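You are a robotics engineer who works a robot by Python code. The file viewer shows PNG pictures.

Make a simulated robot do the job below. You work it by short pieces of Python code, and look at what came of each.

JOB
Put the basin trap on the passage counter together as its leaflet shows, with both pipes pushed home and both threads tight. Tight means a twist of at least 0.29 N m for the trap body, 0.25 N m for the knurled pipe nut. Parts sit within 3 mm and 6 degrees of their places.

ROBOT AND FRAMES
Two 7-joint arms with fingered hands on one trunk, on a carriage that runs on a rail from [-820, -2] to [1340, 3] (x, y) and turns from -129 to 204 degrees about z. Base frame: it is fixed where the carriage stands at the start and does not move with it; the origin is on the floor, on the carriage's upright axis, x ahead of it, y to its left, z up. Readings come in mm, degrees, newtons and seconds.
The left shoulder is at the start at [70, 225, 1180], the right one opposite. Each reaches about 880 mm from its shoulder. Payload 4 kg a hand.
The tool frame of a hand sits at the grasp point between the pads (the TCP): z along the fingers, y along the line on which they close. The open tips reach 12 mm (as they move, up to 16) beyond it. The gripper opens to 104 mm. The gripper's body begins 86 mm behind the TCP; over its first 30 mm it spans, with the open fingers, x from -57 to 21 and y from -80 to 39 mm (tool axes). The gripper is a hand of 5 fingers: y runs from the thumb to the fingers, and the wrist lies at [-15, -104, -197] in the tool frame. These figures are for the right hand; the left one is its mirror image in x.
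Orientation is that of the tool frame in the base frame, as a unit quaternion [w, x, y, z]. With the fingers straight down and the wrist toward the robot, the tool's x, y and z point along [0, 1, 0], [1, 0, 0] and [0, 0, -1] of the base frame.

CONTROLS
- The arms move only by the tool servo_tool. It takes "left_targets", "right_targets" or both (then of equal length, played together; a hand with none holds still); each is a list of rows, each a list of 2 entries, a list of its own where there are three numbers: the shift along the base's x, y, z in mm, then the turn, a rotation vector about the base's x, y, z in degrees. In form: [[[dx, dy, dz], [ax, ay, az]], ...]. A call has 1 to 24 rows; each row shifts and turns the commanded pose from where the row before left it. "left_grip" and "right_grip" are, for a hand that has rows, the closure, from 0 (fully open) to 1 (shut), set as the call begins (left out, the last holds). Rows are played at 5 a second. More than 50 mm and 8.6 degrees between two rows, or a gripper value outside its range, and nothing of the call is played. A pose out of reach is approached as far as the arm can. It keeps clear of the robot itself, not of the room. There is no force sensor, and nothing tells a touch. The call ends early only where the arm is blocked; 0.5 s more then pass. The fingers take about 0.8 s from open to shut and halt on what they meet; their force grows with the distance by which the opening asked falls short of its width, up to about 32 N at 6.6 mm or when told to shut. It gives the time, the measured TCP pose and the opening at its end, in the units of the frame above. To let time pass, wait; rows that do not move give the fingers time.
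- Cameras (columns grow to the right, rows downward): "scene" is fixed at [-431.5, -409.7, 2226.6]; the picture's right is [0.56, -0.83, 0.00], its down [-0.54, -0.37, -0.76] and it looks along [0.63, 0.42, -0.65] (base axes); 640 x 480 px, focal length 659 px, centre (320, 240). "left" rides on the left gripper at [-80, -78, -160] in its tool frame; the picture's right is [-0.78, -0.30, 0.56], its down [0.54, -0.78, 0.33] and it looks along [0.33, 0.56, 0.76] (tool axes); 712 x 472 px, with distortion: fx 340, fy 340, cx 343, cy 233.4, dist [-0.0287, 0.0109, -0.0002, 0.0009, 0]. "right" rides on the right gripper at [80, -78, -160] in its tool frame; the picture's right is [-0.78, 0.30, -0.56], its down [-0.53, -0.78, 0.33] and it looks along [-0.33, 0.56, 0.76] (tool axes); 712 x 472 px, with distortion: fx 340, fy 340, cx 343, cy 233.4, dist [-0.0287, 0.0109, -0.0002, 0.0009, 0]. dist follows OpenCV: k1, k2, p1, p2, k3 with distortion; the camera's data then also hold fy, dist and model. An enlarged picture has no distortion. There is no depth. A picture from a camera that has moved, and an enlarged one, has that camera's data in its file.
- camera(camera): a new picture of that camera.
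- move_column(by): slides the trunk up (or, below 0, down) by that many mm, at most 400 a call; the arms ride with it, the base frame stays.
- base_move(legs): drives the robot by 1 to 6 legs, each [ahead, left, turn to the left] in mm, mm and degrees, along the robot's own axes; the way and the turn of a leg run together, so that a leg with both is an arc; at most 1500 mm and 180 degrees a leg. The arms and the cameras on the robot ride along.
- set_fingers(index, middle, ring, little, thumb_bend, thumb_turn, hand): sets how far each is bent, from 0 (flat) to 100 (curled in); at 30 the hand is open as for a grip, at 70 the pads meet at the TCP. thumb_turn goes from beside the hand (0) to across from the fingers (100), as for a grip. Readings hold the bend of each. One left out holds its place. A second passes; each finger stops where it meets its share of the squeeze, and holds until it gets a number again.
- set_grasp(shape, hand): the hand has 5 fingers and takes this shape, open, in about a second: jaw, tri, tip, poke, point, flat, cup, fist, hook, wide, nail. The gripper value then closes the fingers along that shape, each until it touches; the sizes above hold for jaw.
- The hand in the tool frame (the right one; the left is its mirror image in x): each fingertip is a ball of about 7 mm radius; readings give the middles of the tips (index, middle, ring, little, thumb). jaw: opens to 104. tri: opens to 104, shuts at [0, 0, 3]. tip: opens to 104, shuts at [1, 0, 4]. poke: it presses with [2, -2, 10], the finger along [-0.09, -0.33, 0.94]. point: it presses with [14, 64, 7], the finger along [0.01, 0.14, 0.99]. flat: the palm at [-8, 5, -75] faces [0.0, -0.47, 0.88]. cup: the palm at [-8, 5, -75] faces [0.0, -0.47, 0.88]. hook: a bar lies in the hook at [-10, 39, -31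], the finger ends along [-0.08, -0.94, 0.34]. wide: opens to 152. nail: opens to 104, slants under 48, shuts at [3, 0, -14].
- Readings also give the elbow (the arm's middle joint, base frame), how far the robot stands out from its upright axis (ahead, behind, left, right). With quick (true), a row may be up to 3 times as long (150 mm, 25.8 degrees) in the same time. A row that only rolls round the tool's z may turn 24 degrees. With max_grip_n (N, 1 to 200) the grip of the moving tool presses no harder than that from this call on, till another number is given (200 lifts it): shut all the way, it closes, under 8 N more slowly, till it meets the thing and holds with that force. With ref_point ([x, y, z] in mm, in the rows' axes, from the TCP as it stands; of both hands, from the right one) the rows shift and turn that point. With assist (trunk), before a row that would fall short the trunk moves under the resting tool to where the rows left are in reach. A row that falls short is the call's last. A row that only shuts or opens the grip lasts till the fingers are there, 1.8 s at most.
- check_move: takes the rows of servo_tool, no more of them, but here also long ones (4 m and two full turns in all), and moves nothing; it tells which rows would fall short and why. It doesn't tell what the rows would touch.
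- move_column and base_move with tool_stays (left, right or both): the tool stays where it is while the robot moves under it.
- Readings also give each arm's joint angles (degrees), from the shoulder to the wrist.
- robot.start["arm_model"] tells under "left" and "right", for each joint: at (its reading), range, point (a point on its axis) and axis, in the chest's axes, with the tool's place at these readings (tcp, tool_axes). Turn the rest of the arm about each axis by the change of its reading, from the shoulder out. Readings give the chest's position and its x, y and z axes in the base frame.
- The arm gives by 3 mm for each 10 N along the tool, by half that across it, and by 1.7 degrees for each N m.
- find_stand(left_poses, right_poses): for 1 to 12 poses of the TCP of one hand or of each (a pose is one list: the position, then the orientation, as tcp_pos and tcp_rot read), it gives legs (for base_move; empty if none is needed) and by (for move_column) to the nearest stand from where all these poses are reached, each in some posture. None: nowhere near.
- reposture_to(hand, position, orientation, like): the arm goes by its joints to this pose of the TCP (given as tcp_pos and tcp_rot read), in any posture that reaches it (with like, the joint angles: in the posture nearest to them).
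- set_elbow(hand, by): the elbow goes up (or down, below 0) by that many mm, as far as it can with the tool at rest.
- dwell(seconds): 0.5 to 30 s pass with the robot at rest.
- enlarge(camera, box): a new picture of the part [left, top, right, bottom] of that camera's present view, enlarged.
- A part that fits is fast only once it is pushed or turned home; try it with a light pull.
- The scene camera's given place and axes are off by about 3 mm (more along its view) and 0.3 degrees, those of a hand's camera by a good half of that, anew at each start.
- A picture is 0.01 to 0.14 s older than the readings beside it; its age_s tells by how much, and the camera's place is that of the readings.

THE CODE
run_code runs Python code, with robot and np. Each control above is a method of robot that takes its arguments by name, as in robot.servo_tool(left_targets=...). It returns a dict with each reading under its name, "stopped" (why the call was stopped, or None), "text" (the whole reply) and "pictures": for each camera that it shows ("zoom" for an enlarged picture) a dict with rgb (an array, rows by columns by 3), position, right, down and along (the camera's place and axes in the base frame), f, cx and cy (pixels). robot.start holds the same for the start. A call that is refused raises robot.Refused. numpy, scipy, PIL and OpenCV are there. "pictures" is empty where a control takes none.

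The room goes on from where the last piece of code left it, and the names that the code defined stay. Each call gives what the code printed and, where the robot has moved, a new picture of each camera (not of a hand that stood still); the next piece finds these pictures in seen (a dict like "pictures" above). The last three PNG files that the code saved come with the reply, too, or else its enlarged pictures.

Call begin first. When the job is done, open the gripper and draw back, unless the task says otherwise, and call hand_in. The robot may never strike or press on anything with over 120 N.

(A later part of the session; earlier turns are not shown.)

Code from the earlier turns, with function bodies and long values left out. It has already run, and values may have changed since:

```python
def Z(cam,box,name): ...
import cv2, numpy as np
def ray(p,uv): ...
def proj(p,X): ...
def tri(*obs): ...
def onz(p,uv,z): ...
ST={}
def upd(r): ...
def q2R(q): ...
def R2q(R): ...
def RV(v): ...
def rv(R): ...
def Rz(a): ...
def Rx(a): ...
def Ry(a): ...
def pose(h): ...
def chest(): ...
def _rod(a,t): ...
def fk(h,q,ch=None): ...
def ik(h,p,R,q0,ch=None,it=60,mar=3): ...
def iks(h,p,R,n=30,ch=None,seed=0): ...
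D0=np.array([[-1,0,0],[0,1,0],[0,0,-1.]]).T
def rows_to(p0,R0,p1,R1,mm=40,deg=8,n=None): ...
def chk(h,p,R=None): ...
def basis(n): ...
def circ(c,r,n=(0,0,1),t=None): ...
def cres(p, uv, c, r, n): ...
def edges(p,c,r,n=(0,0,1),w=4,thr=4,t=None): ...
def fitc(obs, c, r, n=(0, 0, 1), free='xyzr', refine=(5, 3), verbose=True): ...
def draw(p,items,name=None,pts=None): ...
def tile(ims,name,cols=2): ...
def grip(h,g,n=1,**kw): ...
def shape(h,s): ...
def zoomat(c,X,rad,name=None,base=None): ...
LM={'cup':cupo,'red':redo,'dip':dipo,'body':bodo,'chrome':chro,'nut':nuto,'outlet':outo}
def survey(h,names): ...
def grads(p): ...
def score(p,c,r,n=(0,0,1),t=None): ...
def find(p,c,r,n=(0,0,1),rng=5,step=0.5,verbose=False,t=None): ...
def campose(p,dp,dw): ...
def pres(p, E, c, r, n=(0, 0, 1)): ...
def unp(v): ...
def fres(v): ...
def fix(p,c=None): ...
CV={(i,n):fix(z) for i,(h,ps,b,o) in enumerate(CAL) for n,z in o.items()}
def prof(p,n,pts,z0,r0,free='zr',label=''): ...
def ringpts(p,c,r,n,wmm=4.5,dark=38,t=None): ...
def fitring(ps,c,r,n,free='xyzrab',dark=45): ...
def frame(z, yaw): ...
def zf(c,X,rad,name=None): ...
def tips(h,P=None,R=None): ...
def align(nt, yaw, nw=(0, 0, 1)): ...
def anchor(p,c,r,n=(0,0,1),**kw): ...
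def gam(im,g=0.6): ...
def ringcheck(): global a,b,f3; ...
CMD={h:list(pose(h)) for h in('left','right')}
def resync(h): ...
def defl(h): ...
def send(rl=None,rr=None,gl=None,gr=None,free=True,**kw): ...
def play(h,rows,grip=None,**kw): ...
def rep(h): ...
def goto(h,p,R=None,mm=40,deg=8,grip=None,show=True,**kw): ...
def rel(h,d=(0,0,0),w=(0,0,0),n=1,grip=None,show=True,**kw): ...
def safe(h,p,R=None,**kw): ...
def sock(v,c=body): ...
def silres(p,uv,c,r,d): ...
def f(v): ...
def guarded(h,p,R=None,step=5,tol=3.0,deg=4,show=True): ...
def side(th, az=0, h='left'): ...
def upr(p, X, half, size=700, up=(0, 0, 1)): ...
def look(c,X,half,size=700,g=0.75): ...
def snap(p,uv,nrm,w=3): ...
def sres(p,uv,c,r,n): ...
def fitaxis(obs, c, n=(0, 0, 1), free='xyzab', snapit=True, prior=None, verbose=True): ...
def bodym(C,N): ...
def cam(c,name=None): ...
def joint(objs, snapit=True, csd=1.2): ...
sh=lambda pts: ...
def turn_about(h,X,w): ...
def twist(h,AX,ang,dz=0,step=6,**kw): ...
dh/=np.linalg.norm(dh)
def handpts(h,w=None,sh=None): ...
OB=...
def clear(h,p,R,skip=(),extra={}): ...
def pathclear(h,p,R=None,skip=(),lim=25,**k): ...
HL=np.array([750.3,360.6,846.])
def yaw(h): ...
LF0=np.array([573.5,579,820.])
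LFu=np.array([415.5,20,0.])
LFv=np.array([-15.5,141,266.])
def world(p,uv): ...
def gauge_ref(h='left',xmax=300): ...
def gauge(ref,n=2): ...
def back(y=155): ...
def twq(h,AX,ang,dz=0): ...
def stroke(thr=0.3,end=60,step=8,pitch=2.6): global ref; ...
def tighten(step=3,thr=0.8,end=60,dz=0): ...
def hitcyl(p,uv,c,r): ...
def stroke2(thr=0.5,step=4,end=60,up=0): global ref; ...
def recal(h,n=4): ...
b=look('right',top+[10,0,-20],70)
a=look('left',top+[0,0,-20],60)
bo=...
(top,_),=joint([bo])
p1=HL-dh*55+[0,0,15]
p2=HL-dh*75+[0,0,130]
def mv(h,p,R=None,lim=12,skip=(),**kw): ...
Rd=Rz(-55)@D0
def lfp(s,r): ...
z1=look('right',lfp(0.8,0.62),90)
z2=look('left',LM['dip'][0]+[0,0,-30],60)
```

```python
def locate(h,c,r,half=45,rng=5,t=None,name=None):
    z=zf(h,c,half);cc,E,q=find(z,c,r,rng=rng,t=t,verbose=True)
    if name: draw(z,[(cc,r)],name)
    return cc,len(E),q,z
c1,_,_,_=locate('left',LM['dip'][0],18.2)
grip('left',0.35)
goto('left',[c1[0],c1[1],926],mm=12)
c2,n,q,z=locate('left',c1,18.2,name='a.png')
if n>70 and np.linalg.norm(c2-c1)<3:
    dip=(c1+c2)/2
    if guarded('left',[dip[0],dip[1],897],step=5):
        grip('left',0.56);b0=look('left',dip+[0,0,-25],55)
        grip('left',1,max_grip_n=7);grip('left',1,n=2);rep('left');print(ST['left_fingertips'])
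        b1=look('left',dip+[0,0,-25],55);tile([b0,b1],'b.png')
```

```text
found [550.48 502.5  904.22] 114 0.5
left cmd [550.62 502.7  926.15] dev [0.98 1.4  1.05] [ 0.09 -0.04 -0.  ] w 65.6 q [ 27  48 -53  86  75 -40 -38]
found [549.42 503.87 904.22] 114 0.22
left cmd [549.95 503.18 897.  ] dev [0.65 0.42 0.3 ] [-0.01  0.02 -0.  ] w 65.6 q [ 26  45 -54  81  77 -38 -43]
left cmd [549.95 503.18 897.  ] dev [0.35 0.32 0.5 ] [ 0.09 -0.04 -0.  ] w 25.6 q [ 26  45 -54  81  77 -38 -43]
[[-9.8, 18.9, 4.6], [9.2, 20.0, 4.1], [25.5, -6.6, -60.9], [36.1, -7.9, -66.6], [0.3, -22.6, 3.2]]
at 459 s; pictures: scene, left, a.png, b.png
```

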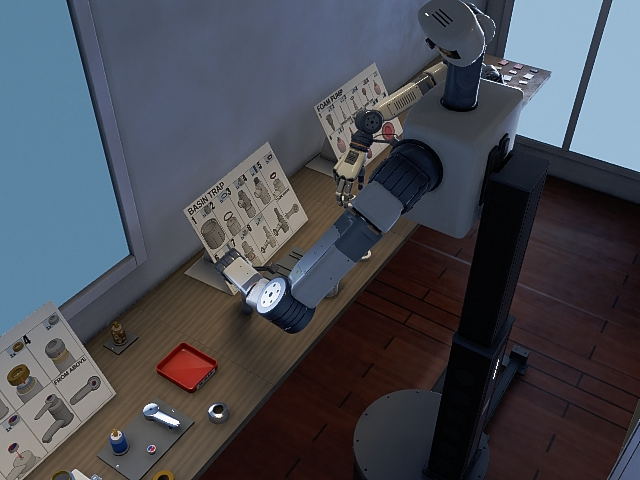

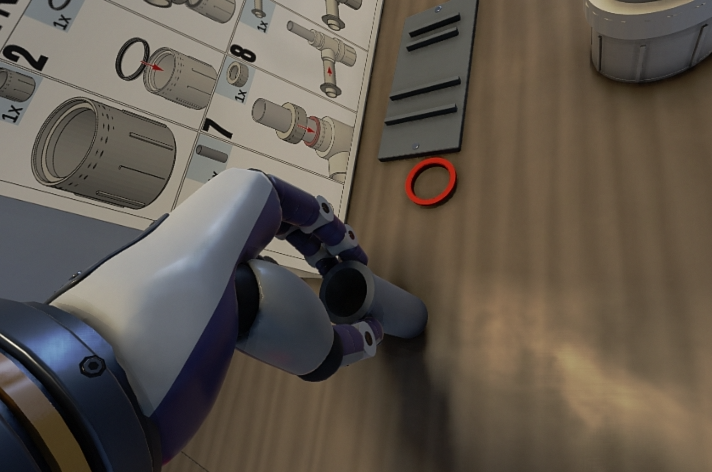

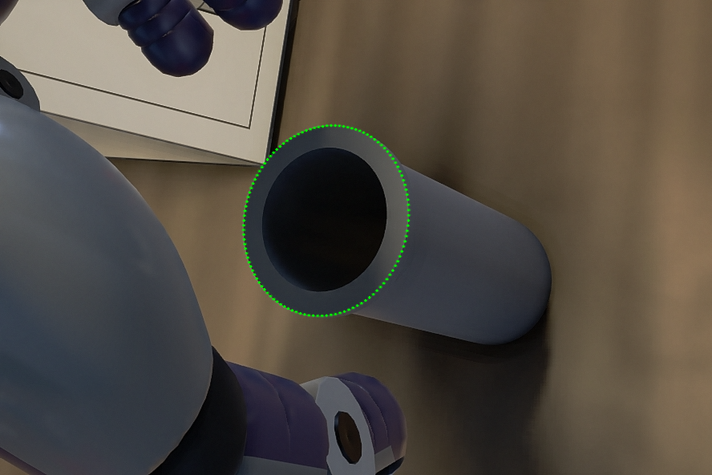

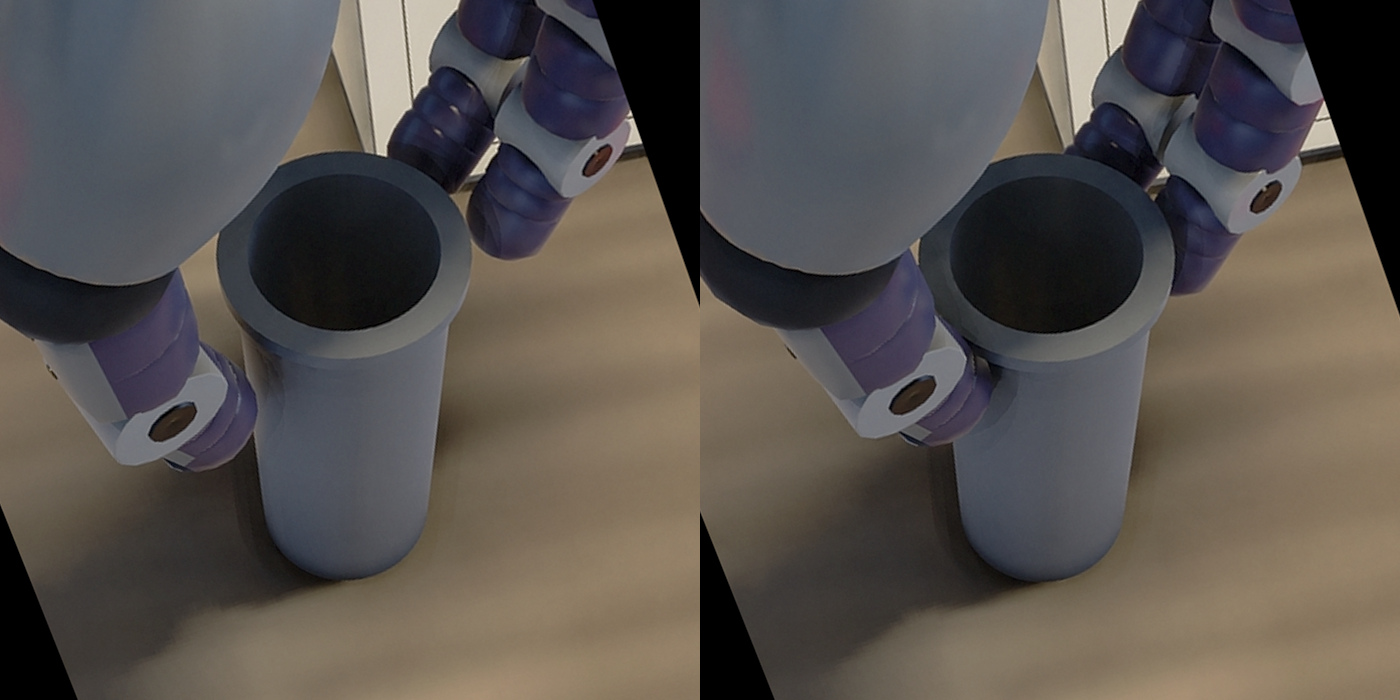

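```python
rel('left',[0,0,15],n=3);rel('left',[0,-20,135],n=7)
upd(robot.set_elbow(hand='right',by=-150));print(ST['right_joint angles'])
mv('right',[945,385,1020],side(35,185,'right'),mm=25,deg=6)
mv('right',[930,375,985],side(10,185,'right'),mm=25,deg=6)
Rd=Rz(-50)@D0
mv('left',[top[0],top[1],1045],Rd,mm=20,deg=5)
X=top+[0,0,45]
a=look('left',X,75);b=look('right',X,75)
tile([a,b],'a.png');print(ST['left_fingertips'])
```

```text
left cmd [549.8  503.19 911.98] dev [-1.1   0.01 -0.18] [ 0.04  0.1  -0.  ] w 25.7 q [ 26  47 -53  84  76 -39 -40]
left cmd [ 549.81  483.34 1047.07] dev [0.09 1.06 0.63] [ 0.08 -0.04 -0.  ] w 25.7 q [ 30  59 -48 106  74 -50 -23]
[17.2, 44.9, -34.2, 112.6, 75.7, -73.9, -52.0]
clear right {}
right cmd [ 945.1   384.94 1019.84] dev [ 0.7  -0.44 -1.14] [0.03 0.07 0.24] w 82.7 q [-21  39  -8 111  87 -36   2]
clear right {}
right cmd [930.07 375.09 985.3 ] dev [0.53 0.61 2.1 ] [0.24 0.24 0.13] w 82.7 q [-18  23  -3  88 118 -55 -27]
clear left {}
left cmd [ 749.8   360.63 1045.  ] dev [ 0.1   1.67 -0.  ] [ 0.05 -0.13 -0.14] w 26.2 q [ 21  36 -59 128  26 -69  20]
[[-8.4, 18.5, 4.4], [9.3, 18.2, 3.8], [25.6, -3.7, -65.1], [38.1, -5.2, -70.2], [0.3, -22.6, 3.2]]
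at 472 s; pictures: scene, right, left, a.png
```

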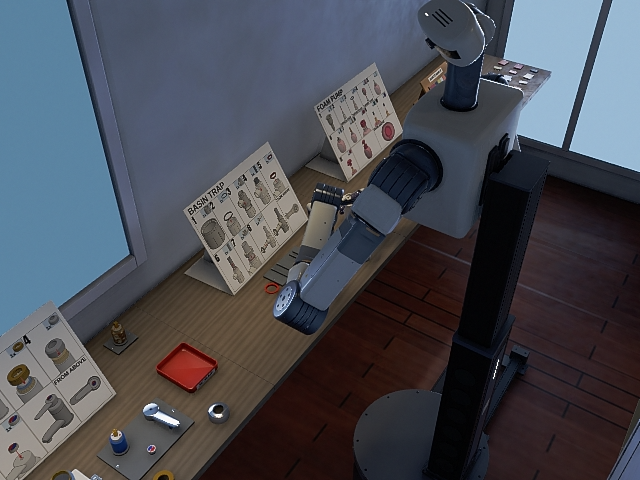

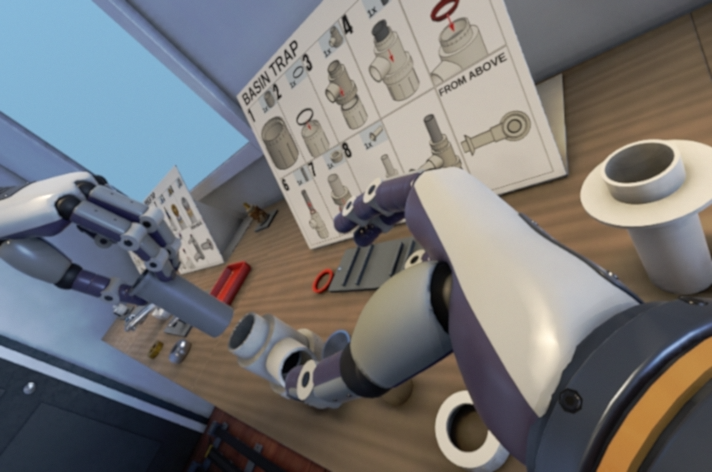

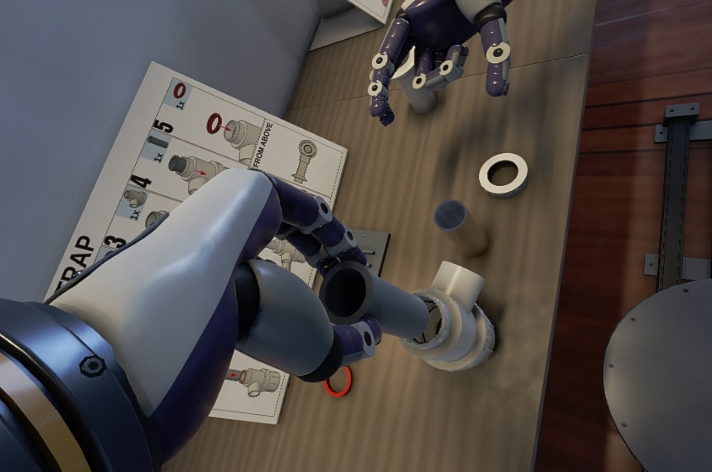

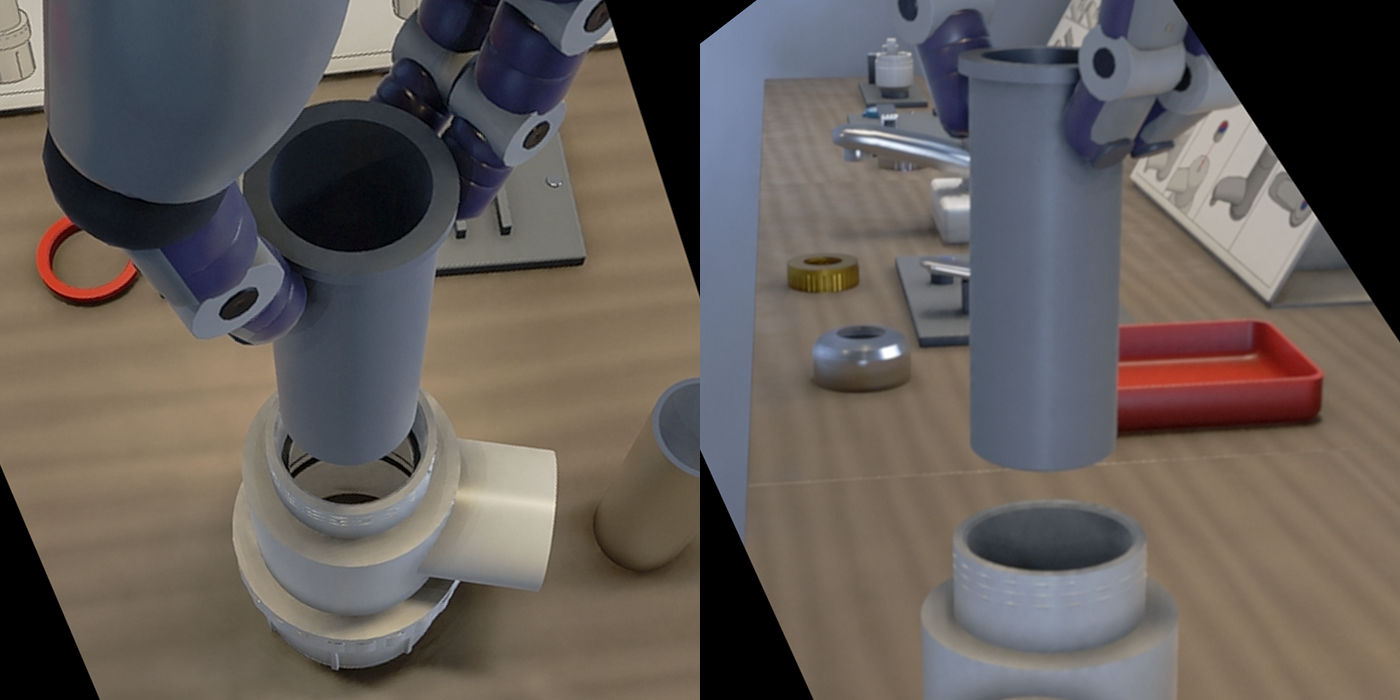

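```python
tu=dict(c=top+[0,0,22],n=(0,0,1),sd=(5,3,3),obs=[(a,'c',84.2,18.2,[(244,190),(280,255),(350,281),(425,255),(459,190),(420,122),(350,100)]),(a,'s',40,16,[(274,350),(279,405),(434,280),(425,350),(417,405)]),(a,'c',0,16,[(295,442),(345,465),(398,443)]),
  (b,'s',40,16,sh([(970,180),(970,300),(971,440),(1121,190),(1119,300),(1117,440)])),(b,'c',0,16,sh([(985,460),(1044,470),(1100,462)]))])
ne=dict(c=top,n=(0,0,1),sd=(3,0.5,0.1),obs=[(a,'c',0,21.45,[(266,440),(290,492),(350,516),(410,495),(438,440)]),(a,'c',-17.3,28.8,[(245,480),(280,543),(350,567),(425,540)]),(b,'c',0,21.45,sh([(953,537),(990,567),(1050,575),(1110,566),(1147,538),(1110,509),(1050,501),(990,509)])),(b,'s',-8,21.45,sh([(953,570),(954,610),(1147,570),(1145,610)])),(b,'s',-30,28.8,sh([(922,640),(923,690),(1178,640),(1177,690)]))])
(T0,TN),(N0,_)=joint([tu,ne]);print(T0-N0)
```

```text
obj 0 [748.8  359.28 967.32] tilt [0.41 0.53] [1.2, 0.3, 0.6, 1.1, 0.8]
obj 1 [749.52 360.5  945.94] tilt [-0.06 -0.02] [0.5, 0.6, 0.8, 0.4, 0.8]
shifts [-0.5  0.   0.4  0.6  0.  -1.5]
[-0.72 -1.22 21.38]
at 472 s; pictures: none, as the robot has not moved
```

```python
def fixpose(h,T0,TN,N0,dz=0,k=1.0,axis=(0,0,1)):
    w=np.degrees(np.cross(TN,axis))*k;p,R=turn_about(h,T0,w);return p+np.r_[(N0-T0)[:2],dz],R
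p,R=fixpose('left',T0,TN,N0,dz=-15)
goto('left',p,R,mm=6)
a0=look('left',top+[0,0,10],45,500);b0=look('right',top+[0,0,10],45,500)
ok=guarded('left',CMD['left'][0]+[0,0,-36],step=3,tol=2.8)
a1=look('left',top+[0,0,10],45,500);b1=look('right',top+[0,0,10],45,500)
tile([a0,b0,a1,b1],'a.png')
```

```text
left cmd [ 749.98  361.32 1030.01] dev [ 0.02  1.28 -0.01] [-0.24 -0.07 -0.03] w 26.2 q [ 20  36 -59 126  25 -66  19]
left cmd [749.98 361.32 994.01] dev [ 0.72 -0.52 -0.31] [-0.19  0.03 -0.03] w 24.6 q [ 17  36 -60 122  22 -60  18]
at 479 s; pictures: scene, left, a.png
```

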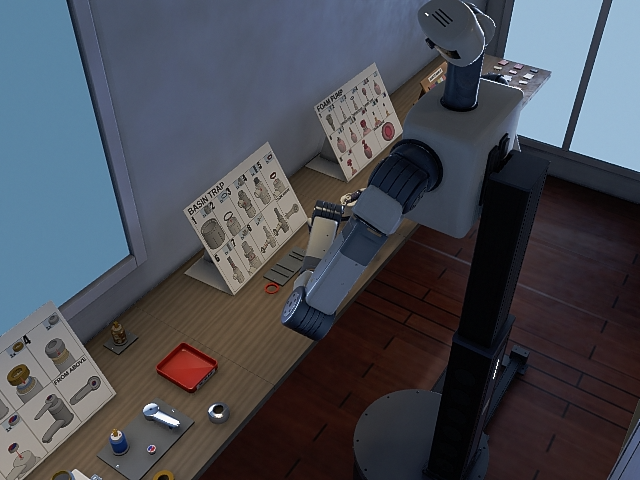

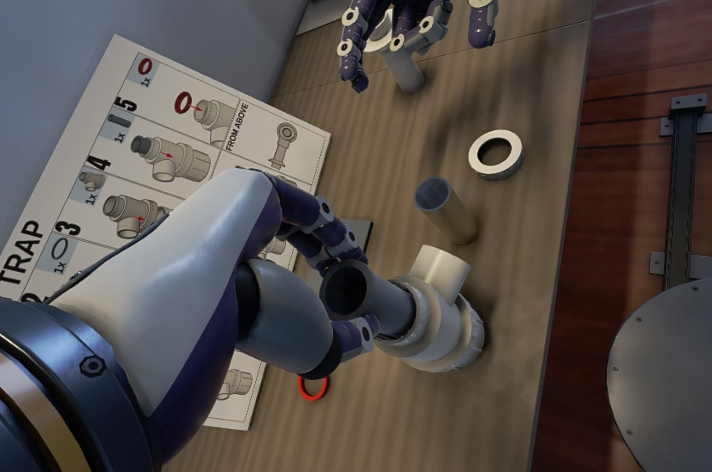

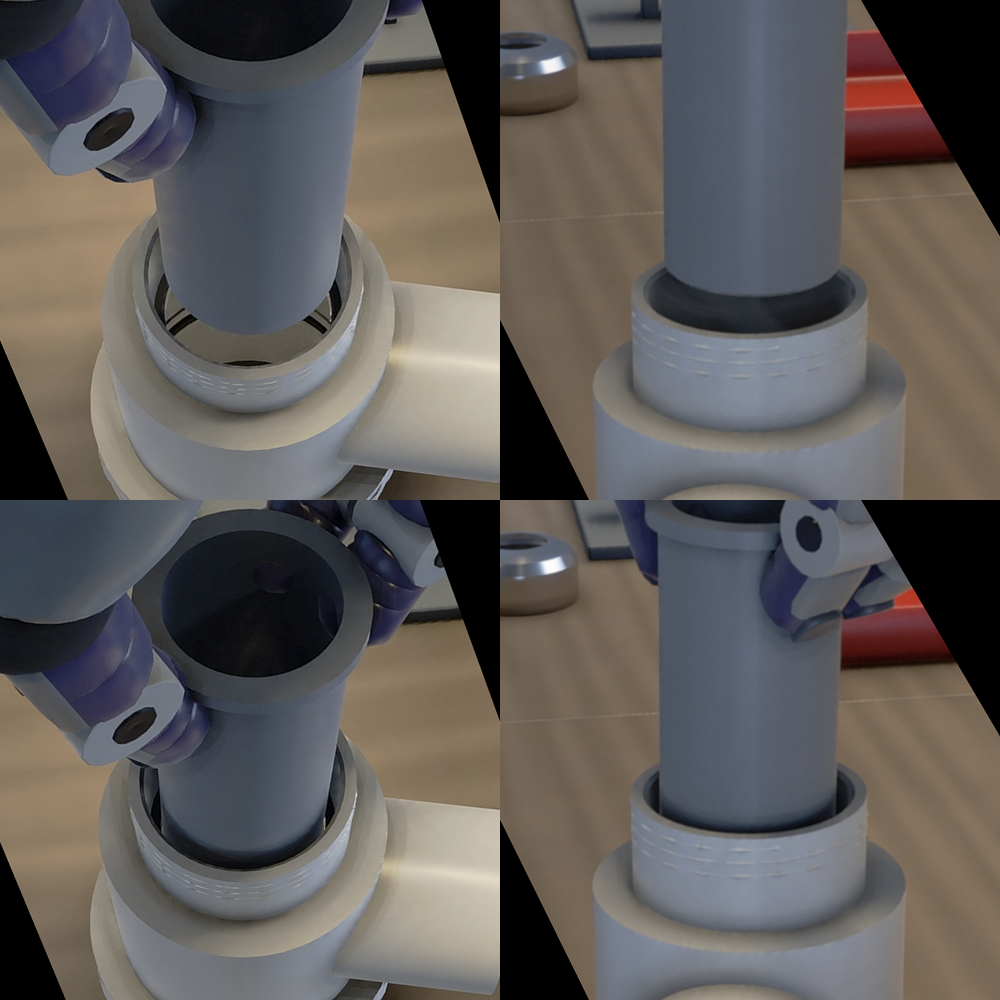

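```python
ok=guarded('left',CMD['left'][0]+[0,0,-34],step=4,tol=2.8)
b0=look('right',top+[0,0,10],45,600)
if ok:
    grip('left',0.55);grip('left',0.35)
    b1=look('right',top+[0,0,10],45,600)
    guarded('left',CMD['left'][0]+[0,0,20],step=10)
    goto('left',CMD['left'][0]+[10,50,30],mm=20)
    a=look('left',top+[0,0,-8],35,600)
    tile([b0,b1,a],'a.png')
```

```text
left cmd [749.98 361.32 960.01] dev [-0.18 -0.62 -1.41] [-0.08 -0.02 -0.03] w 21.2 q [ 15  36 -61 117  20 -55  17]
left cmd [749.98 361.32 980.01] dev [ 0.22  0.28 -1.11] [-0.19  0.03 -0.03] w 67.6 q [ 16  36 -61 120  21 -58  17]
left cmd [ 760.02  411.34 1009.8 ] dev [ 0.28  0.16 -1.5 ] [-0.25  0.07 -0.03] w 67.6 q [ 25  33 -60 116  29 -62  15]
at 489 s; pictures: scene, left, a.png
```

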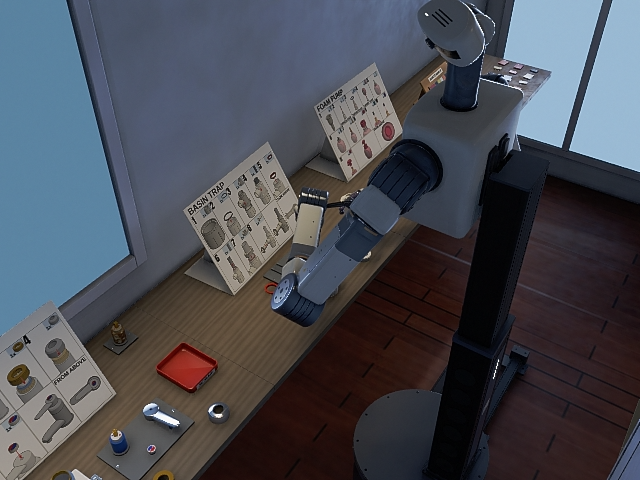

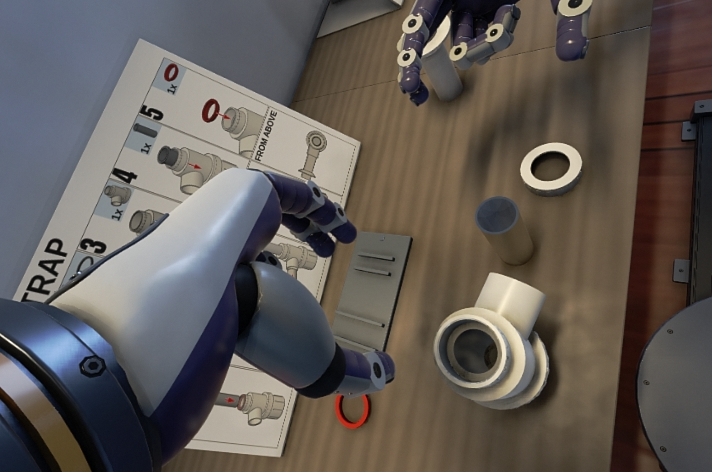

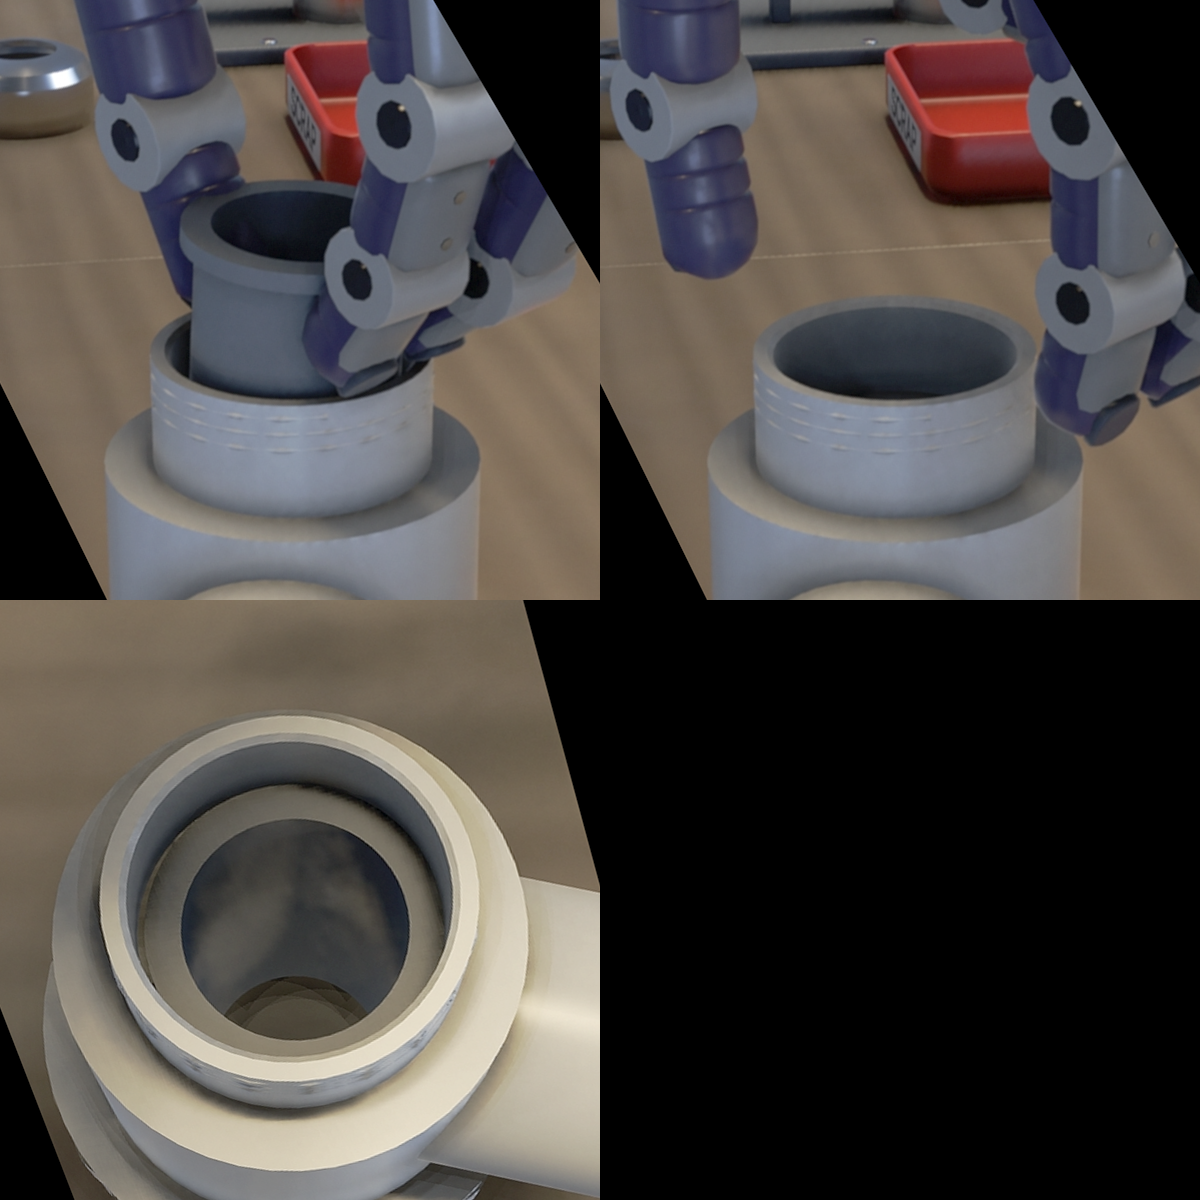

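```python
c,_,_=find(a,top,21.45,rng=3,verbose=True)
pts=[(181,330),(215,250),(297,219),(380,252),(410,330),(375,410),(295,440),(212,405)]
f=fitc([(a,pts)],c-[0,0,13],13.65,free='z');print('dip top below neck',c[2]-f[0][2])
f=fitc([(a,pts)],c-[0,0,13],13.65,free='zr');print(c[2]-f[0][2])
for key,pp in (((4,'body'),[(370,139),(260,174),(490,190)]),((2,'body'),[(270,199),(400,255),(215,210)]),((3,'body'),[(270,144),(370,185),(420,270)])):
    p=CV[key];cc,_,_=find(p,LM['body'][0],21.45,rng=2);f=fitc([(p,pp)],cc-[0,0,15],18.4,free='z',refine=(),verbose=False);print('seat',cc[2]-f[0][2])
top=np.array([(top[0]+c[0])/2,(top[1]+c[1])/2,945.8]);print(top)
z=look('left',lfp(0.8,0.62),100)
tile([z],'a.png',1)
```

```text
found [748.58 358.93 945.83] 119 0.73
c [748.58 358.93 930.4 ] r 13.65 n [0. 0. 1.] [(50, 1.63)]
dip top below neck 15.432061235535912
c [748.58 358.93 930.41] r 13.69 n [0. 0. 1.] [(50, 1.59)]
15.422932017914036
seat 17.78649094831769
seat 18.4133003939653
seat 17.084695251259745
[749.18 359.66 945.8 ]
at 489 s; pictures: a.png
```

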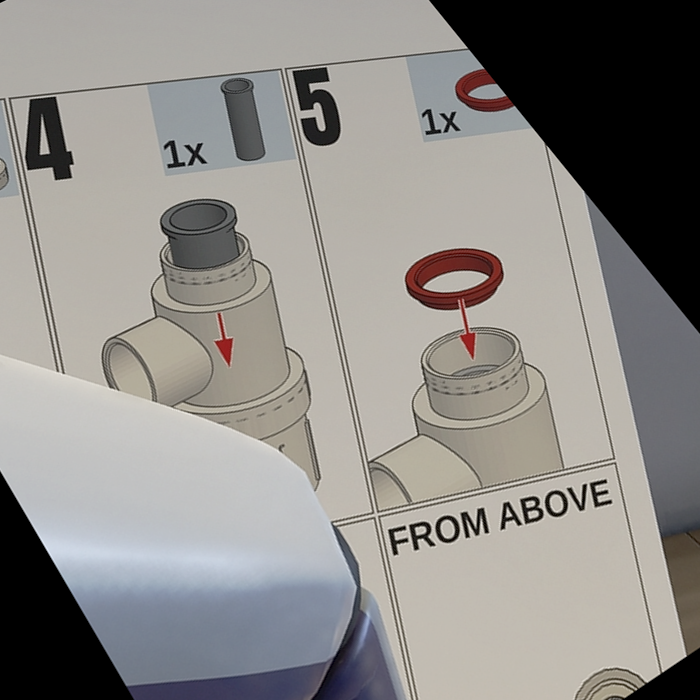

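```python
OB.pop('dip');
for k in('plate1','plate2','plate3'):OB.pop(k)
red=LM['red'][0].copy()
Rw=Rz(12)@D0
mv('left',[690,470,1010],Rz(-10)@D0,mm=25,deg=6)
mv('left',[red[0],red[1],900],Rw,mm=25,deg=6,skip=('red',))
c1,n,q,z=locate('left',red,21.0,half=60,name='a.png')
grip('left',0.45);print(ST['left_fingertips'])
```

```text
clear left {}
left cmd [ 689.94  470.06 1009.86] dev [-0.44  0.44 -0.96] [-0.12 -0.19 -0.09] w 67.6 q [ 18  29 -48 114   8 -75  44]
clear left {}
left cmd [657.09 498.65 899.77] dev [ 0.81  0.55 -1.57] [ 0.   -0.   -0.06] w 67.6 q [ 13  21 -45  93  -9 -68  62]
found [658.24 500.2  826.26] 120 0.53
[[-8.1, 34.8, 3.6], [9.3, 36.4, 3.4], [24.6, -7.1, -56.5], [36.2, -8.6, -62.6], [0.2, -36.6, 2.4]]
at 493 s; pictures: scene, left, a.png
```

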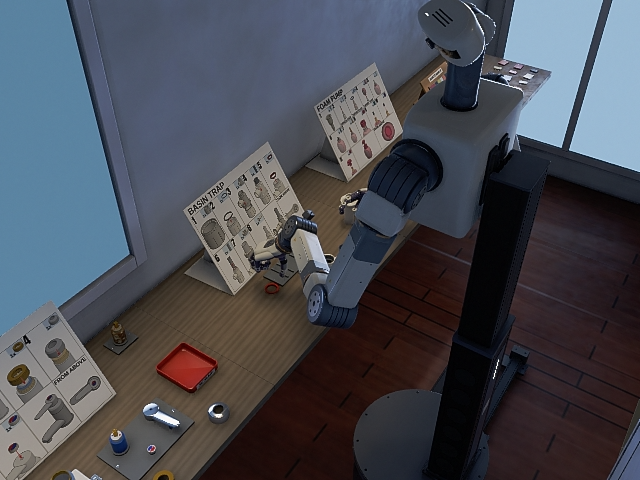

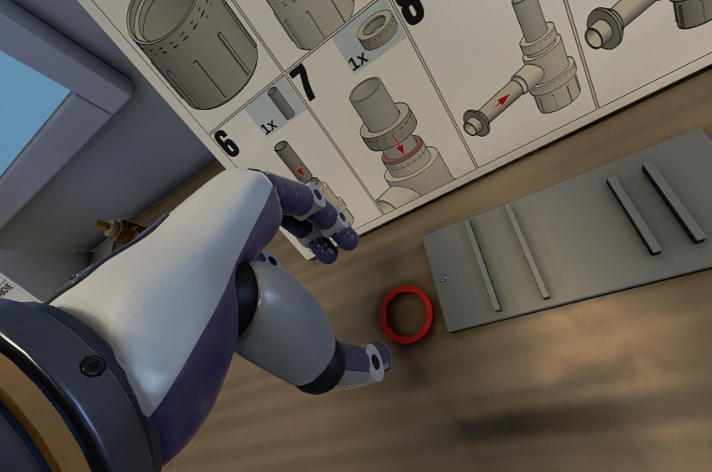

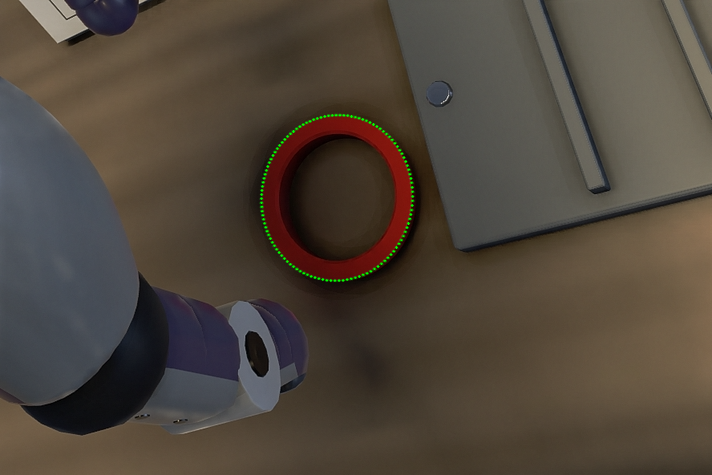

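```python
red=(red+c1)/2
Rw2=Rw@Rx(0.0)
guarded('left',[red[0],red[1],850],Rw2,step=10)
c2,n,q,z=locate('left',red,21.0,half=50)
if n>60 and np.linalg.norm(c2-red)<3:
    red=(red*2+c2)/3
    guarded('left',[red[0],red[1],836],step=5)
    for k in range(6):
        rel('left',[0,0,-1],free=False,show=False);d,w=defl('left');print(round(CMD['left'][0][2],1),d,w,ST['left_fingertips'][0])
        if CMD['left'][0][2]<832.5: break
    tile([look('left',red,45)],'a.png',1)
```

```text
left cmd [657.61 499.39 850.  ] dev [ 0.29  0.81 -0.8 ] [-0.01  0.11 -0.18] w 57.2 q [ 12  18 -46  83 -12 -60  64]
found [658.35 498.03 826.26] 117 0.33
left cmd [657.85 498.93 836.  ] dev [ 0.55  1.57 -0.7 ] [-0.01  0.11 -0.18] w 57.2 q [ 12  17 -46  80 -13 -57  66]
835.0 [ 1.15 -0.73 -0.2 ] [-0.01  0.11 -0.18] [-8.7, 34.9, 4.0]
834.0 [ 0.15 -0.23 -2.1 ] [-0.01  0.11 -0.18] [-8.7, 34.9, 4.0]
833.0 [-0.05  0.57 -2.1 ] [ 0.1   0.13 -0.18] [-8.7, 34.9, 4.0]
832.0 [ 1.15  0.47 -0.4 ] [ 0.1   0.13 -0.07] [-8.7, 34.9, 4.0]
at 500 s; pictures: scene, left, a.png
```

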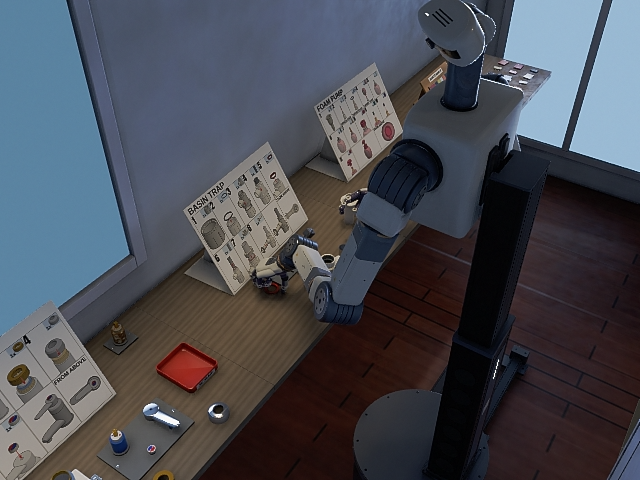

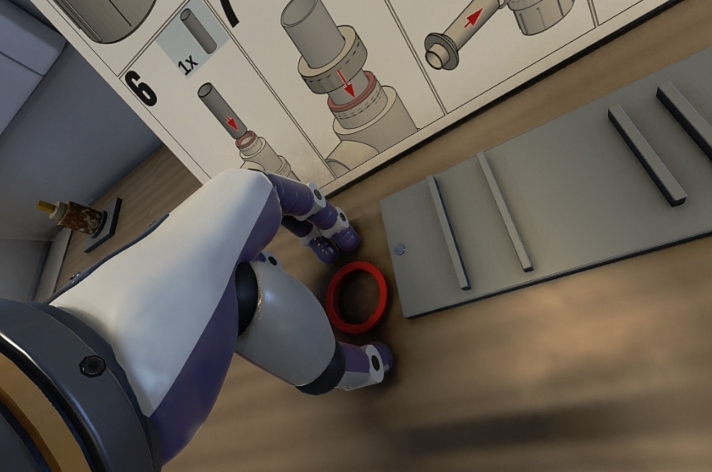

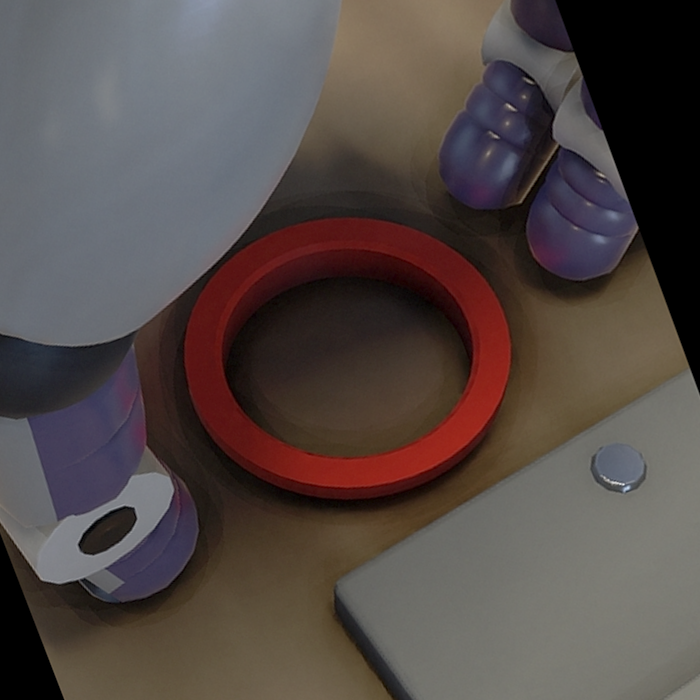

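```python
ref=gauge_ref('left',712);tot=0
for k in range(4):
    rel('left',[0,0,-0.8],free=False,show=False);g=gauge(ref,1);tot-=0.8;print(tot,g[0],g[1])
    if g[0][2]-tot>0.5: break
rel('left',[0,0,g[0][2]-tot+0.3],free=False)
grip('left',0.55);grip('left',1,max_grip_n=6);grip('left',1,n=2);print(ST['left_grip_width'],ST['left_fingertips'])
b0=look('left',red,45,600)
rel('left',[0,0,24],n=4);P,R=pose('left')
b1=look('left',P+[0,0,-6],45,600);print(ST['left_grip_width'],ST['left_fingertips'])
tile([b0,b1],'a.png')
```

```text
-0.8 [ 0.08  0.26 -0.09] [ 0.   -0.02 -0.03]
left cmd [657.85 498.93 832.21] dev [ 1.35  0.77 -0.71] [ 0.1   0.13 -0.18] w 57.4 q [ 12  17 -46  79 -14 -57  66]
37.1 [[-8.0, 26.1, 4.0], [9.2, 26.8, 4.5], [24.8, -7.4, -62.5], [35.7, -7.6, -68.2], [-0.7, -25.4, 1.5]]
left cmd [657.85 498.85 856.13] dev [-0.05 -0.55 -0.53] [-0.01  0.1  -0.16] w 30.7 q [ 12  18 -46  84 -12 -61  65]
30.7 [[-8.8, 22.3, 3.7], [8.8, 23.7, 3.2], [25.0, -3.7, -65.7], [37.1, -6.3, -71.2], [-0.3, -20.7, 3.1]]
at 504 s; pictures: scene, left, a.png
```

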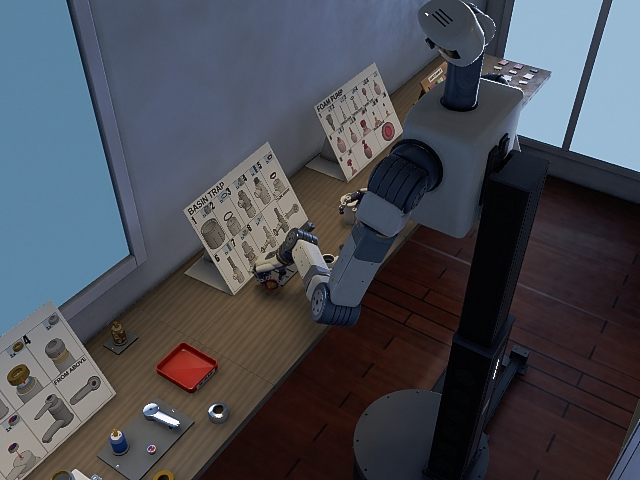

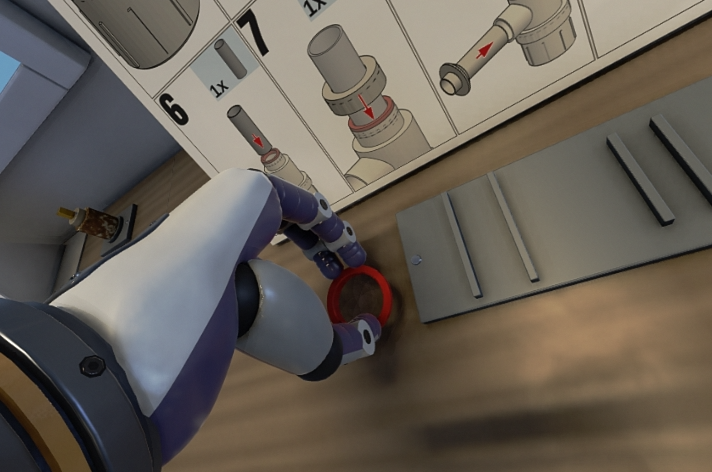

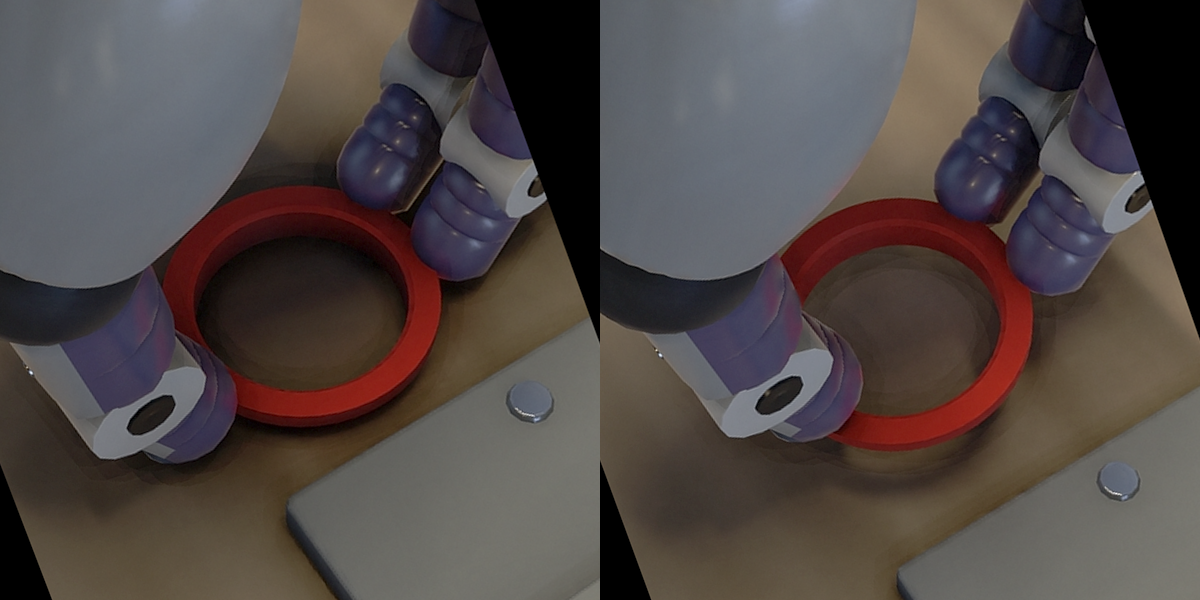

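```python
rel('left',[0,0,-19],n=2);print(ST['left_fingertips'])
b0=look('left',red,45,600)
rel('left',[0,0,-2],n=1,free=False);print(ST['left_fingertips'])
grip('left',0.5)
rel('left',[0,0,45],n=4)
c2,n,q,z=locate('left',red,21.0,half=50)
tile([b0,draw(z,[(c2,21)])],'a.png')
```

```text
left cmd [658.14 498.95 836.98] dev [ 2.06  0.65 -1.08] [-0.01  0.09 -0.14] w 30.5 q [ 12  17 -46  80 -13 -58  66]
[[-8.6, 21.3, 4.2], [8.5, 23.2, 3.2], [25.0, -3.7, -65.7], [37.1, -6.3, -71.2], [0.6, -21.6, 2.0]]
left cmd [658.14 498.95 834.98] dev [2.06 0.65 0.52] [ 0.   -0.03 -0.14] w 28.8 q [ 12  17 -46  80 -13 -57  66]
[[-9.4, 23.1, 4.2], [7.6, 22.9, 4.4], [25.0, -3.7, -65.7], [37.1, -6.3, -71.2], [0.0, -21.3, 2.9]]
left cmd [658.17 498.85 879.89] dev [ 0.23 -0.65 -0.59] [ 0.09  0.09 -0.12] w 51.6 q [ 12  19 -45  89 -11 -64  63]
found [656.07 502.81 826.26] 120 0.18
at 508 s; pictures: scene, left, a.png
```

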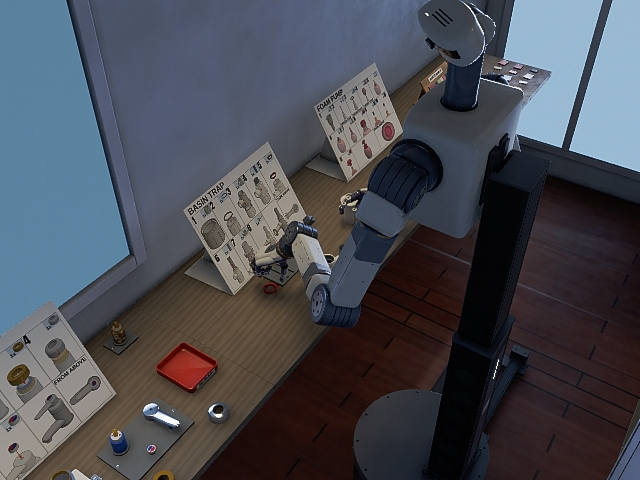

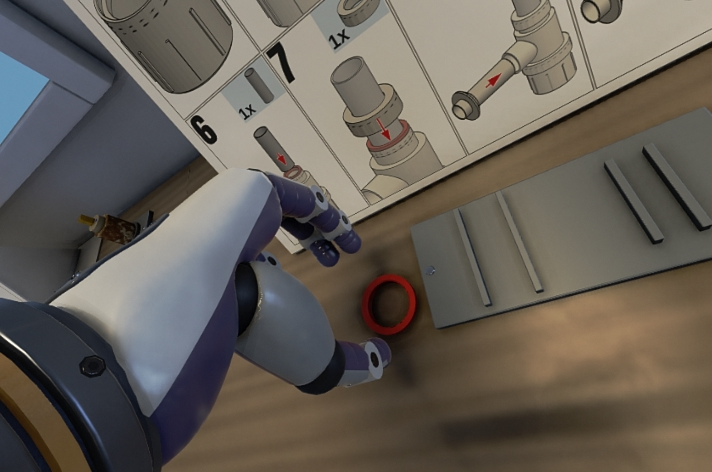

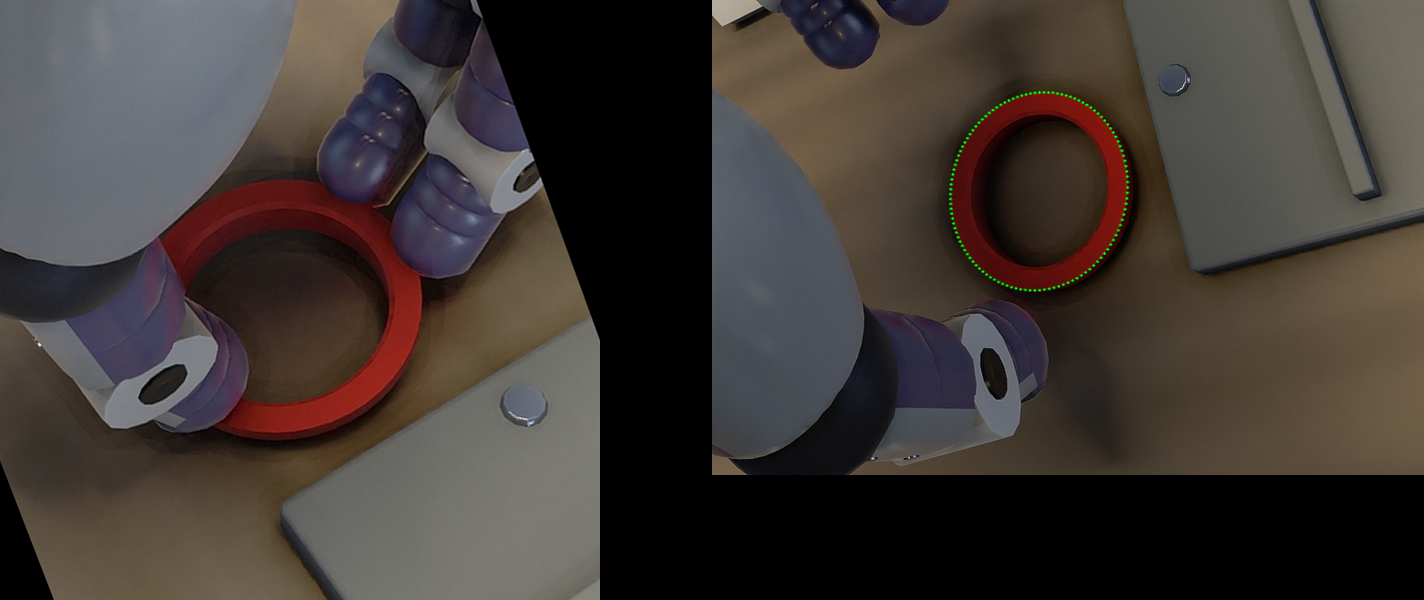

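```python
red=np.array([656.2,502.3,826.26])
shape('left','nail')
for g in [0.7,0.62,0.57,0.54,0.51,0.48]:
    grip('left',g,max_grip_n=200);grip('left',g,n=2);print(g,ST['left_grip_width'],ST['left_bend'],ST['left_fingertips'][0],ST['left_fingertips'][4])
grip('left',0.55);print(ST['left_grip_width'],ST['left_fingertips'])
P,R=pose('left')
tile([look('left',P+[0,0,10],50),look('right',P+[0,0,10],50)],'a.png')
```

```text
0.7 31.7 [70.0, 93.0, 95.0, 96.0, 50.0, 100.0] [-1.8, 22.4, -14.0] [-1.7, -22.3, -14.9]
0.62 39.8 [65.0, 93.0, 95.0, 96.0, 44.0, 100.0] [-1.4, 27.4, -14.4] [-1.0, -26.9, -15.0]
0.57 43.8 [61.0, 93.0, 95.0, 96.0, 40.0, 100.0] [-0.4, 30.4, -14.2] [-0.6, -30.3, -15.2]
0.54 48.2 [60.0, 93.0, 95.0, 96.0, 38.0, 100.0] [-0.9, 30.7, -13.8] [-1.2, -31.7, -13.7]
0.51 51.0 [57.0, 93.0, 95.0, 96.0, 38.0, 100.0] [-1.0, 33.1, -12.1] [-0.6, -33.8, -11.5]
0.48 53.9 [55.0, 93.0, 95.0, 96.0, 38.0, 100.0] [0.1, 33.1, -10.8] [0.1, -34.9, -10.1]
46.0 [[-1.1, 29.4, -12.8], [8.9, -3.7, -47.1], [24.6, -7.1, -55.3], [36.7, -8.4, -61.7], [0.3, -30.9, -13.4]]
at 517 s; pictures: scene, left, a.png
```

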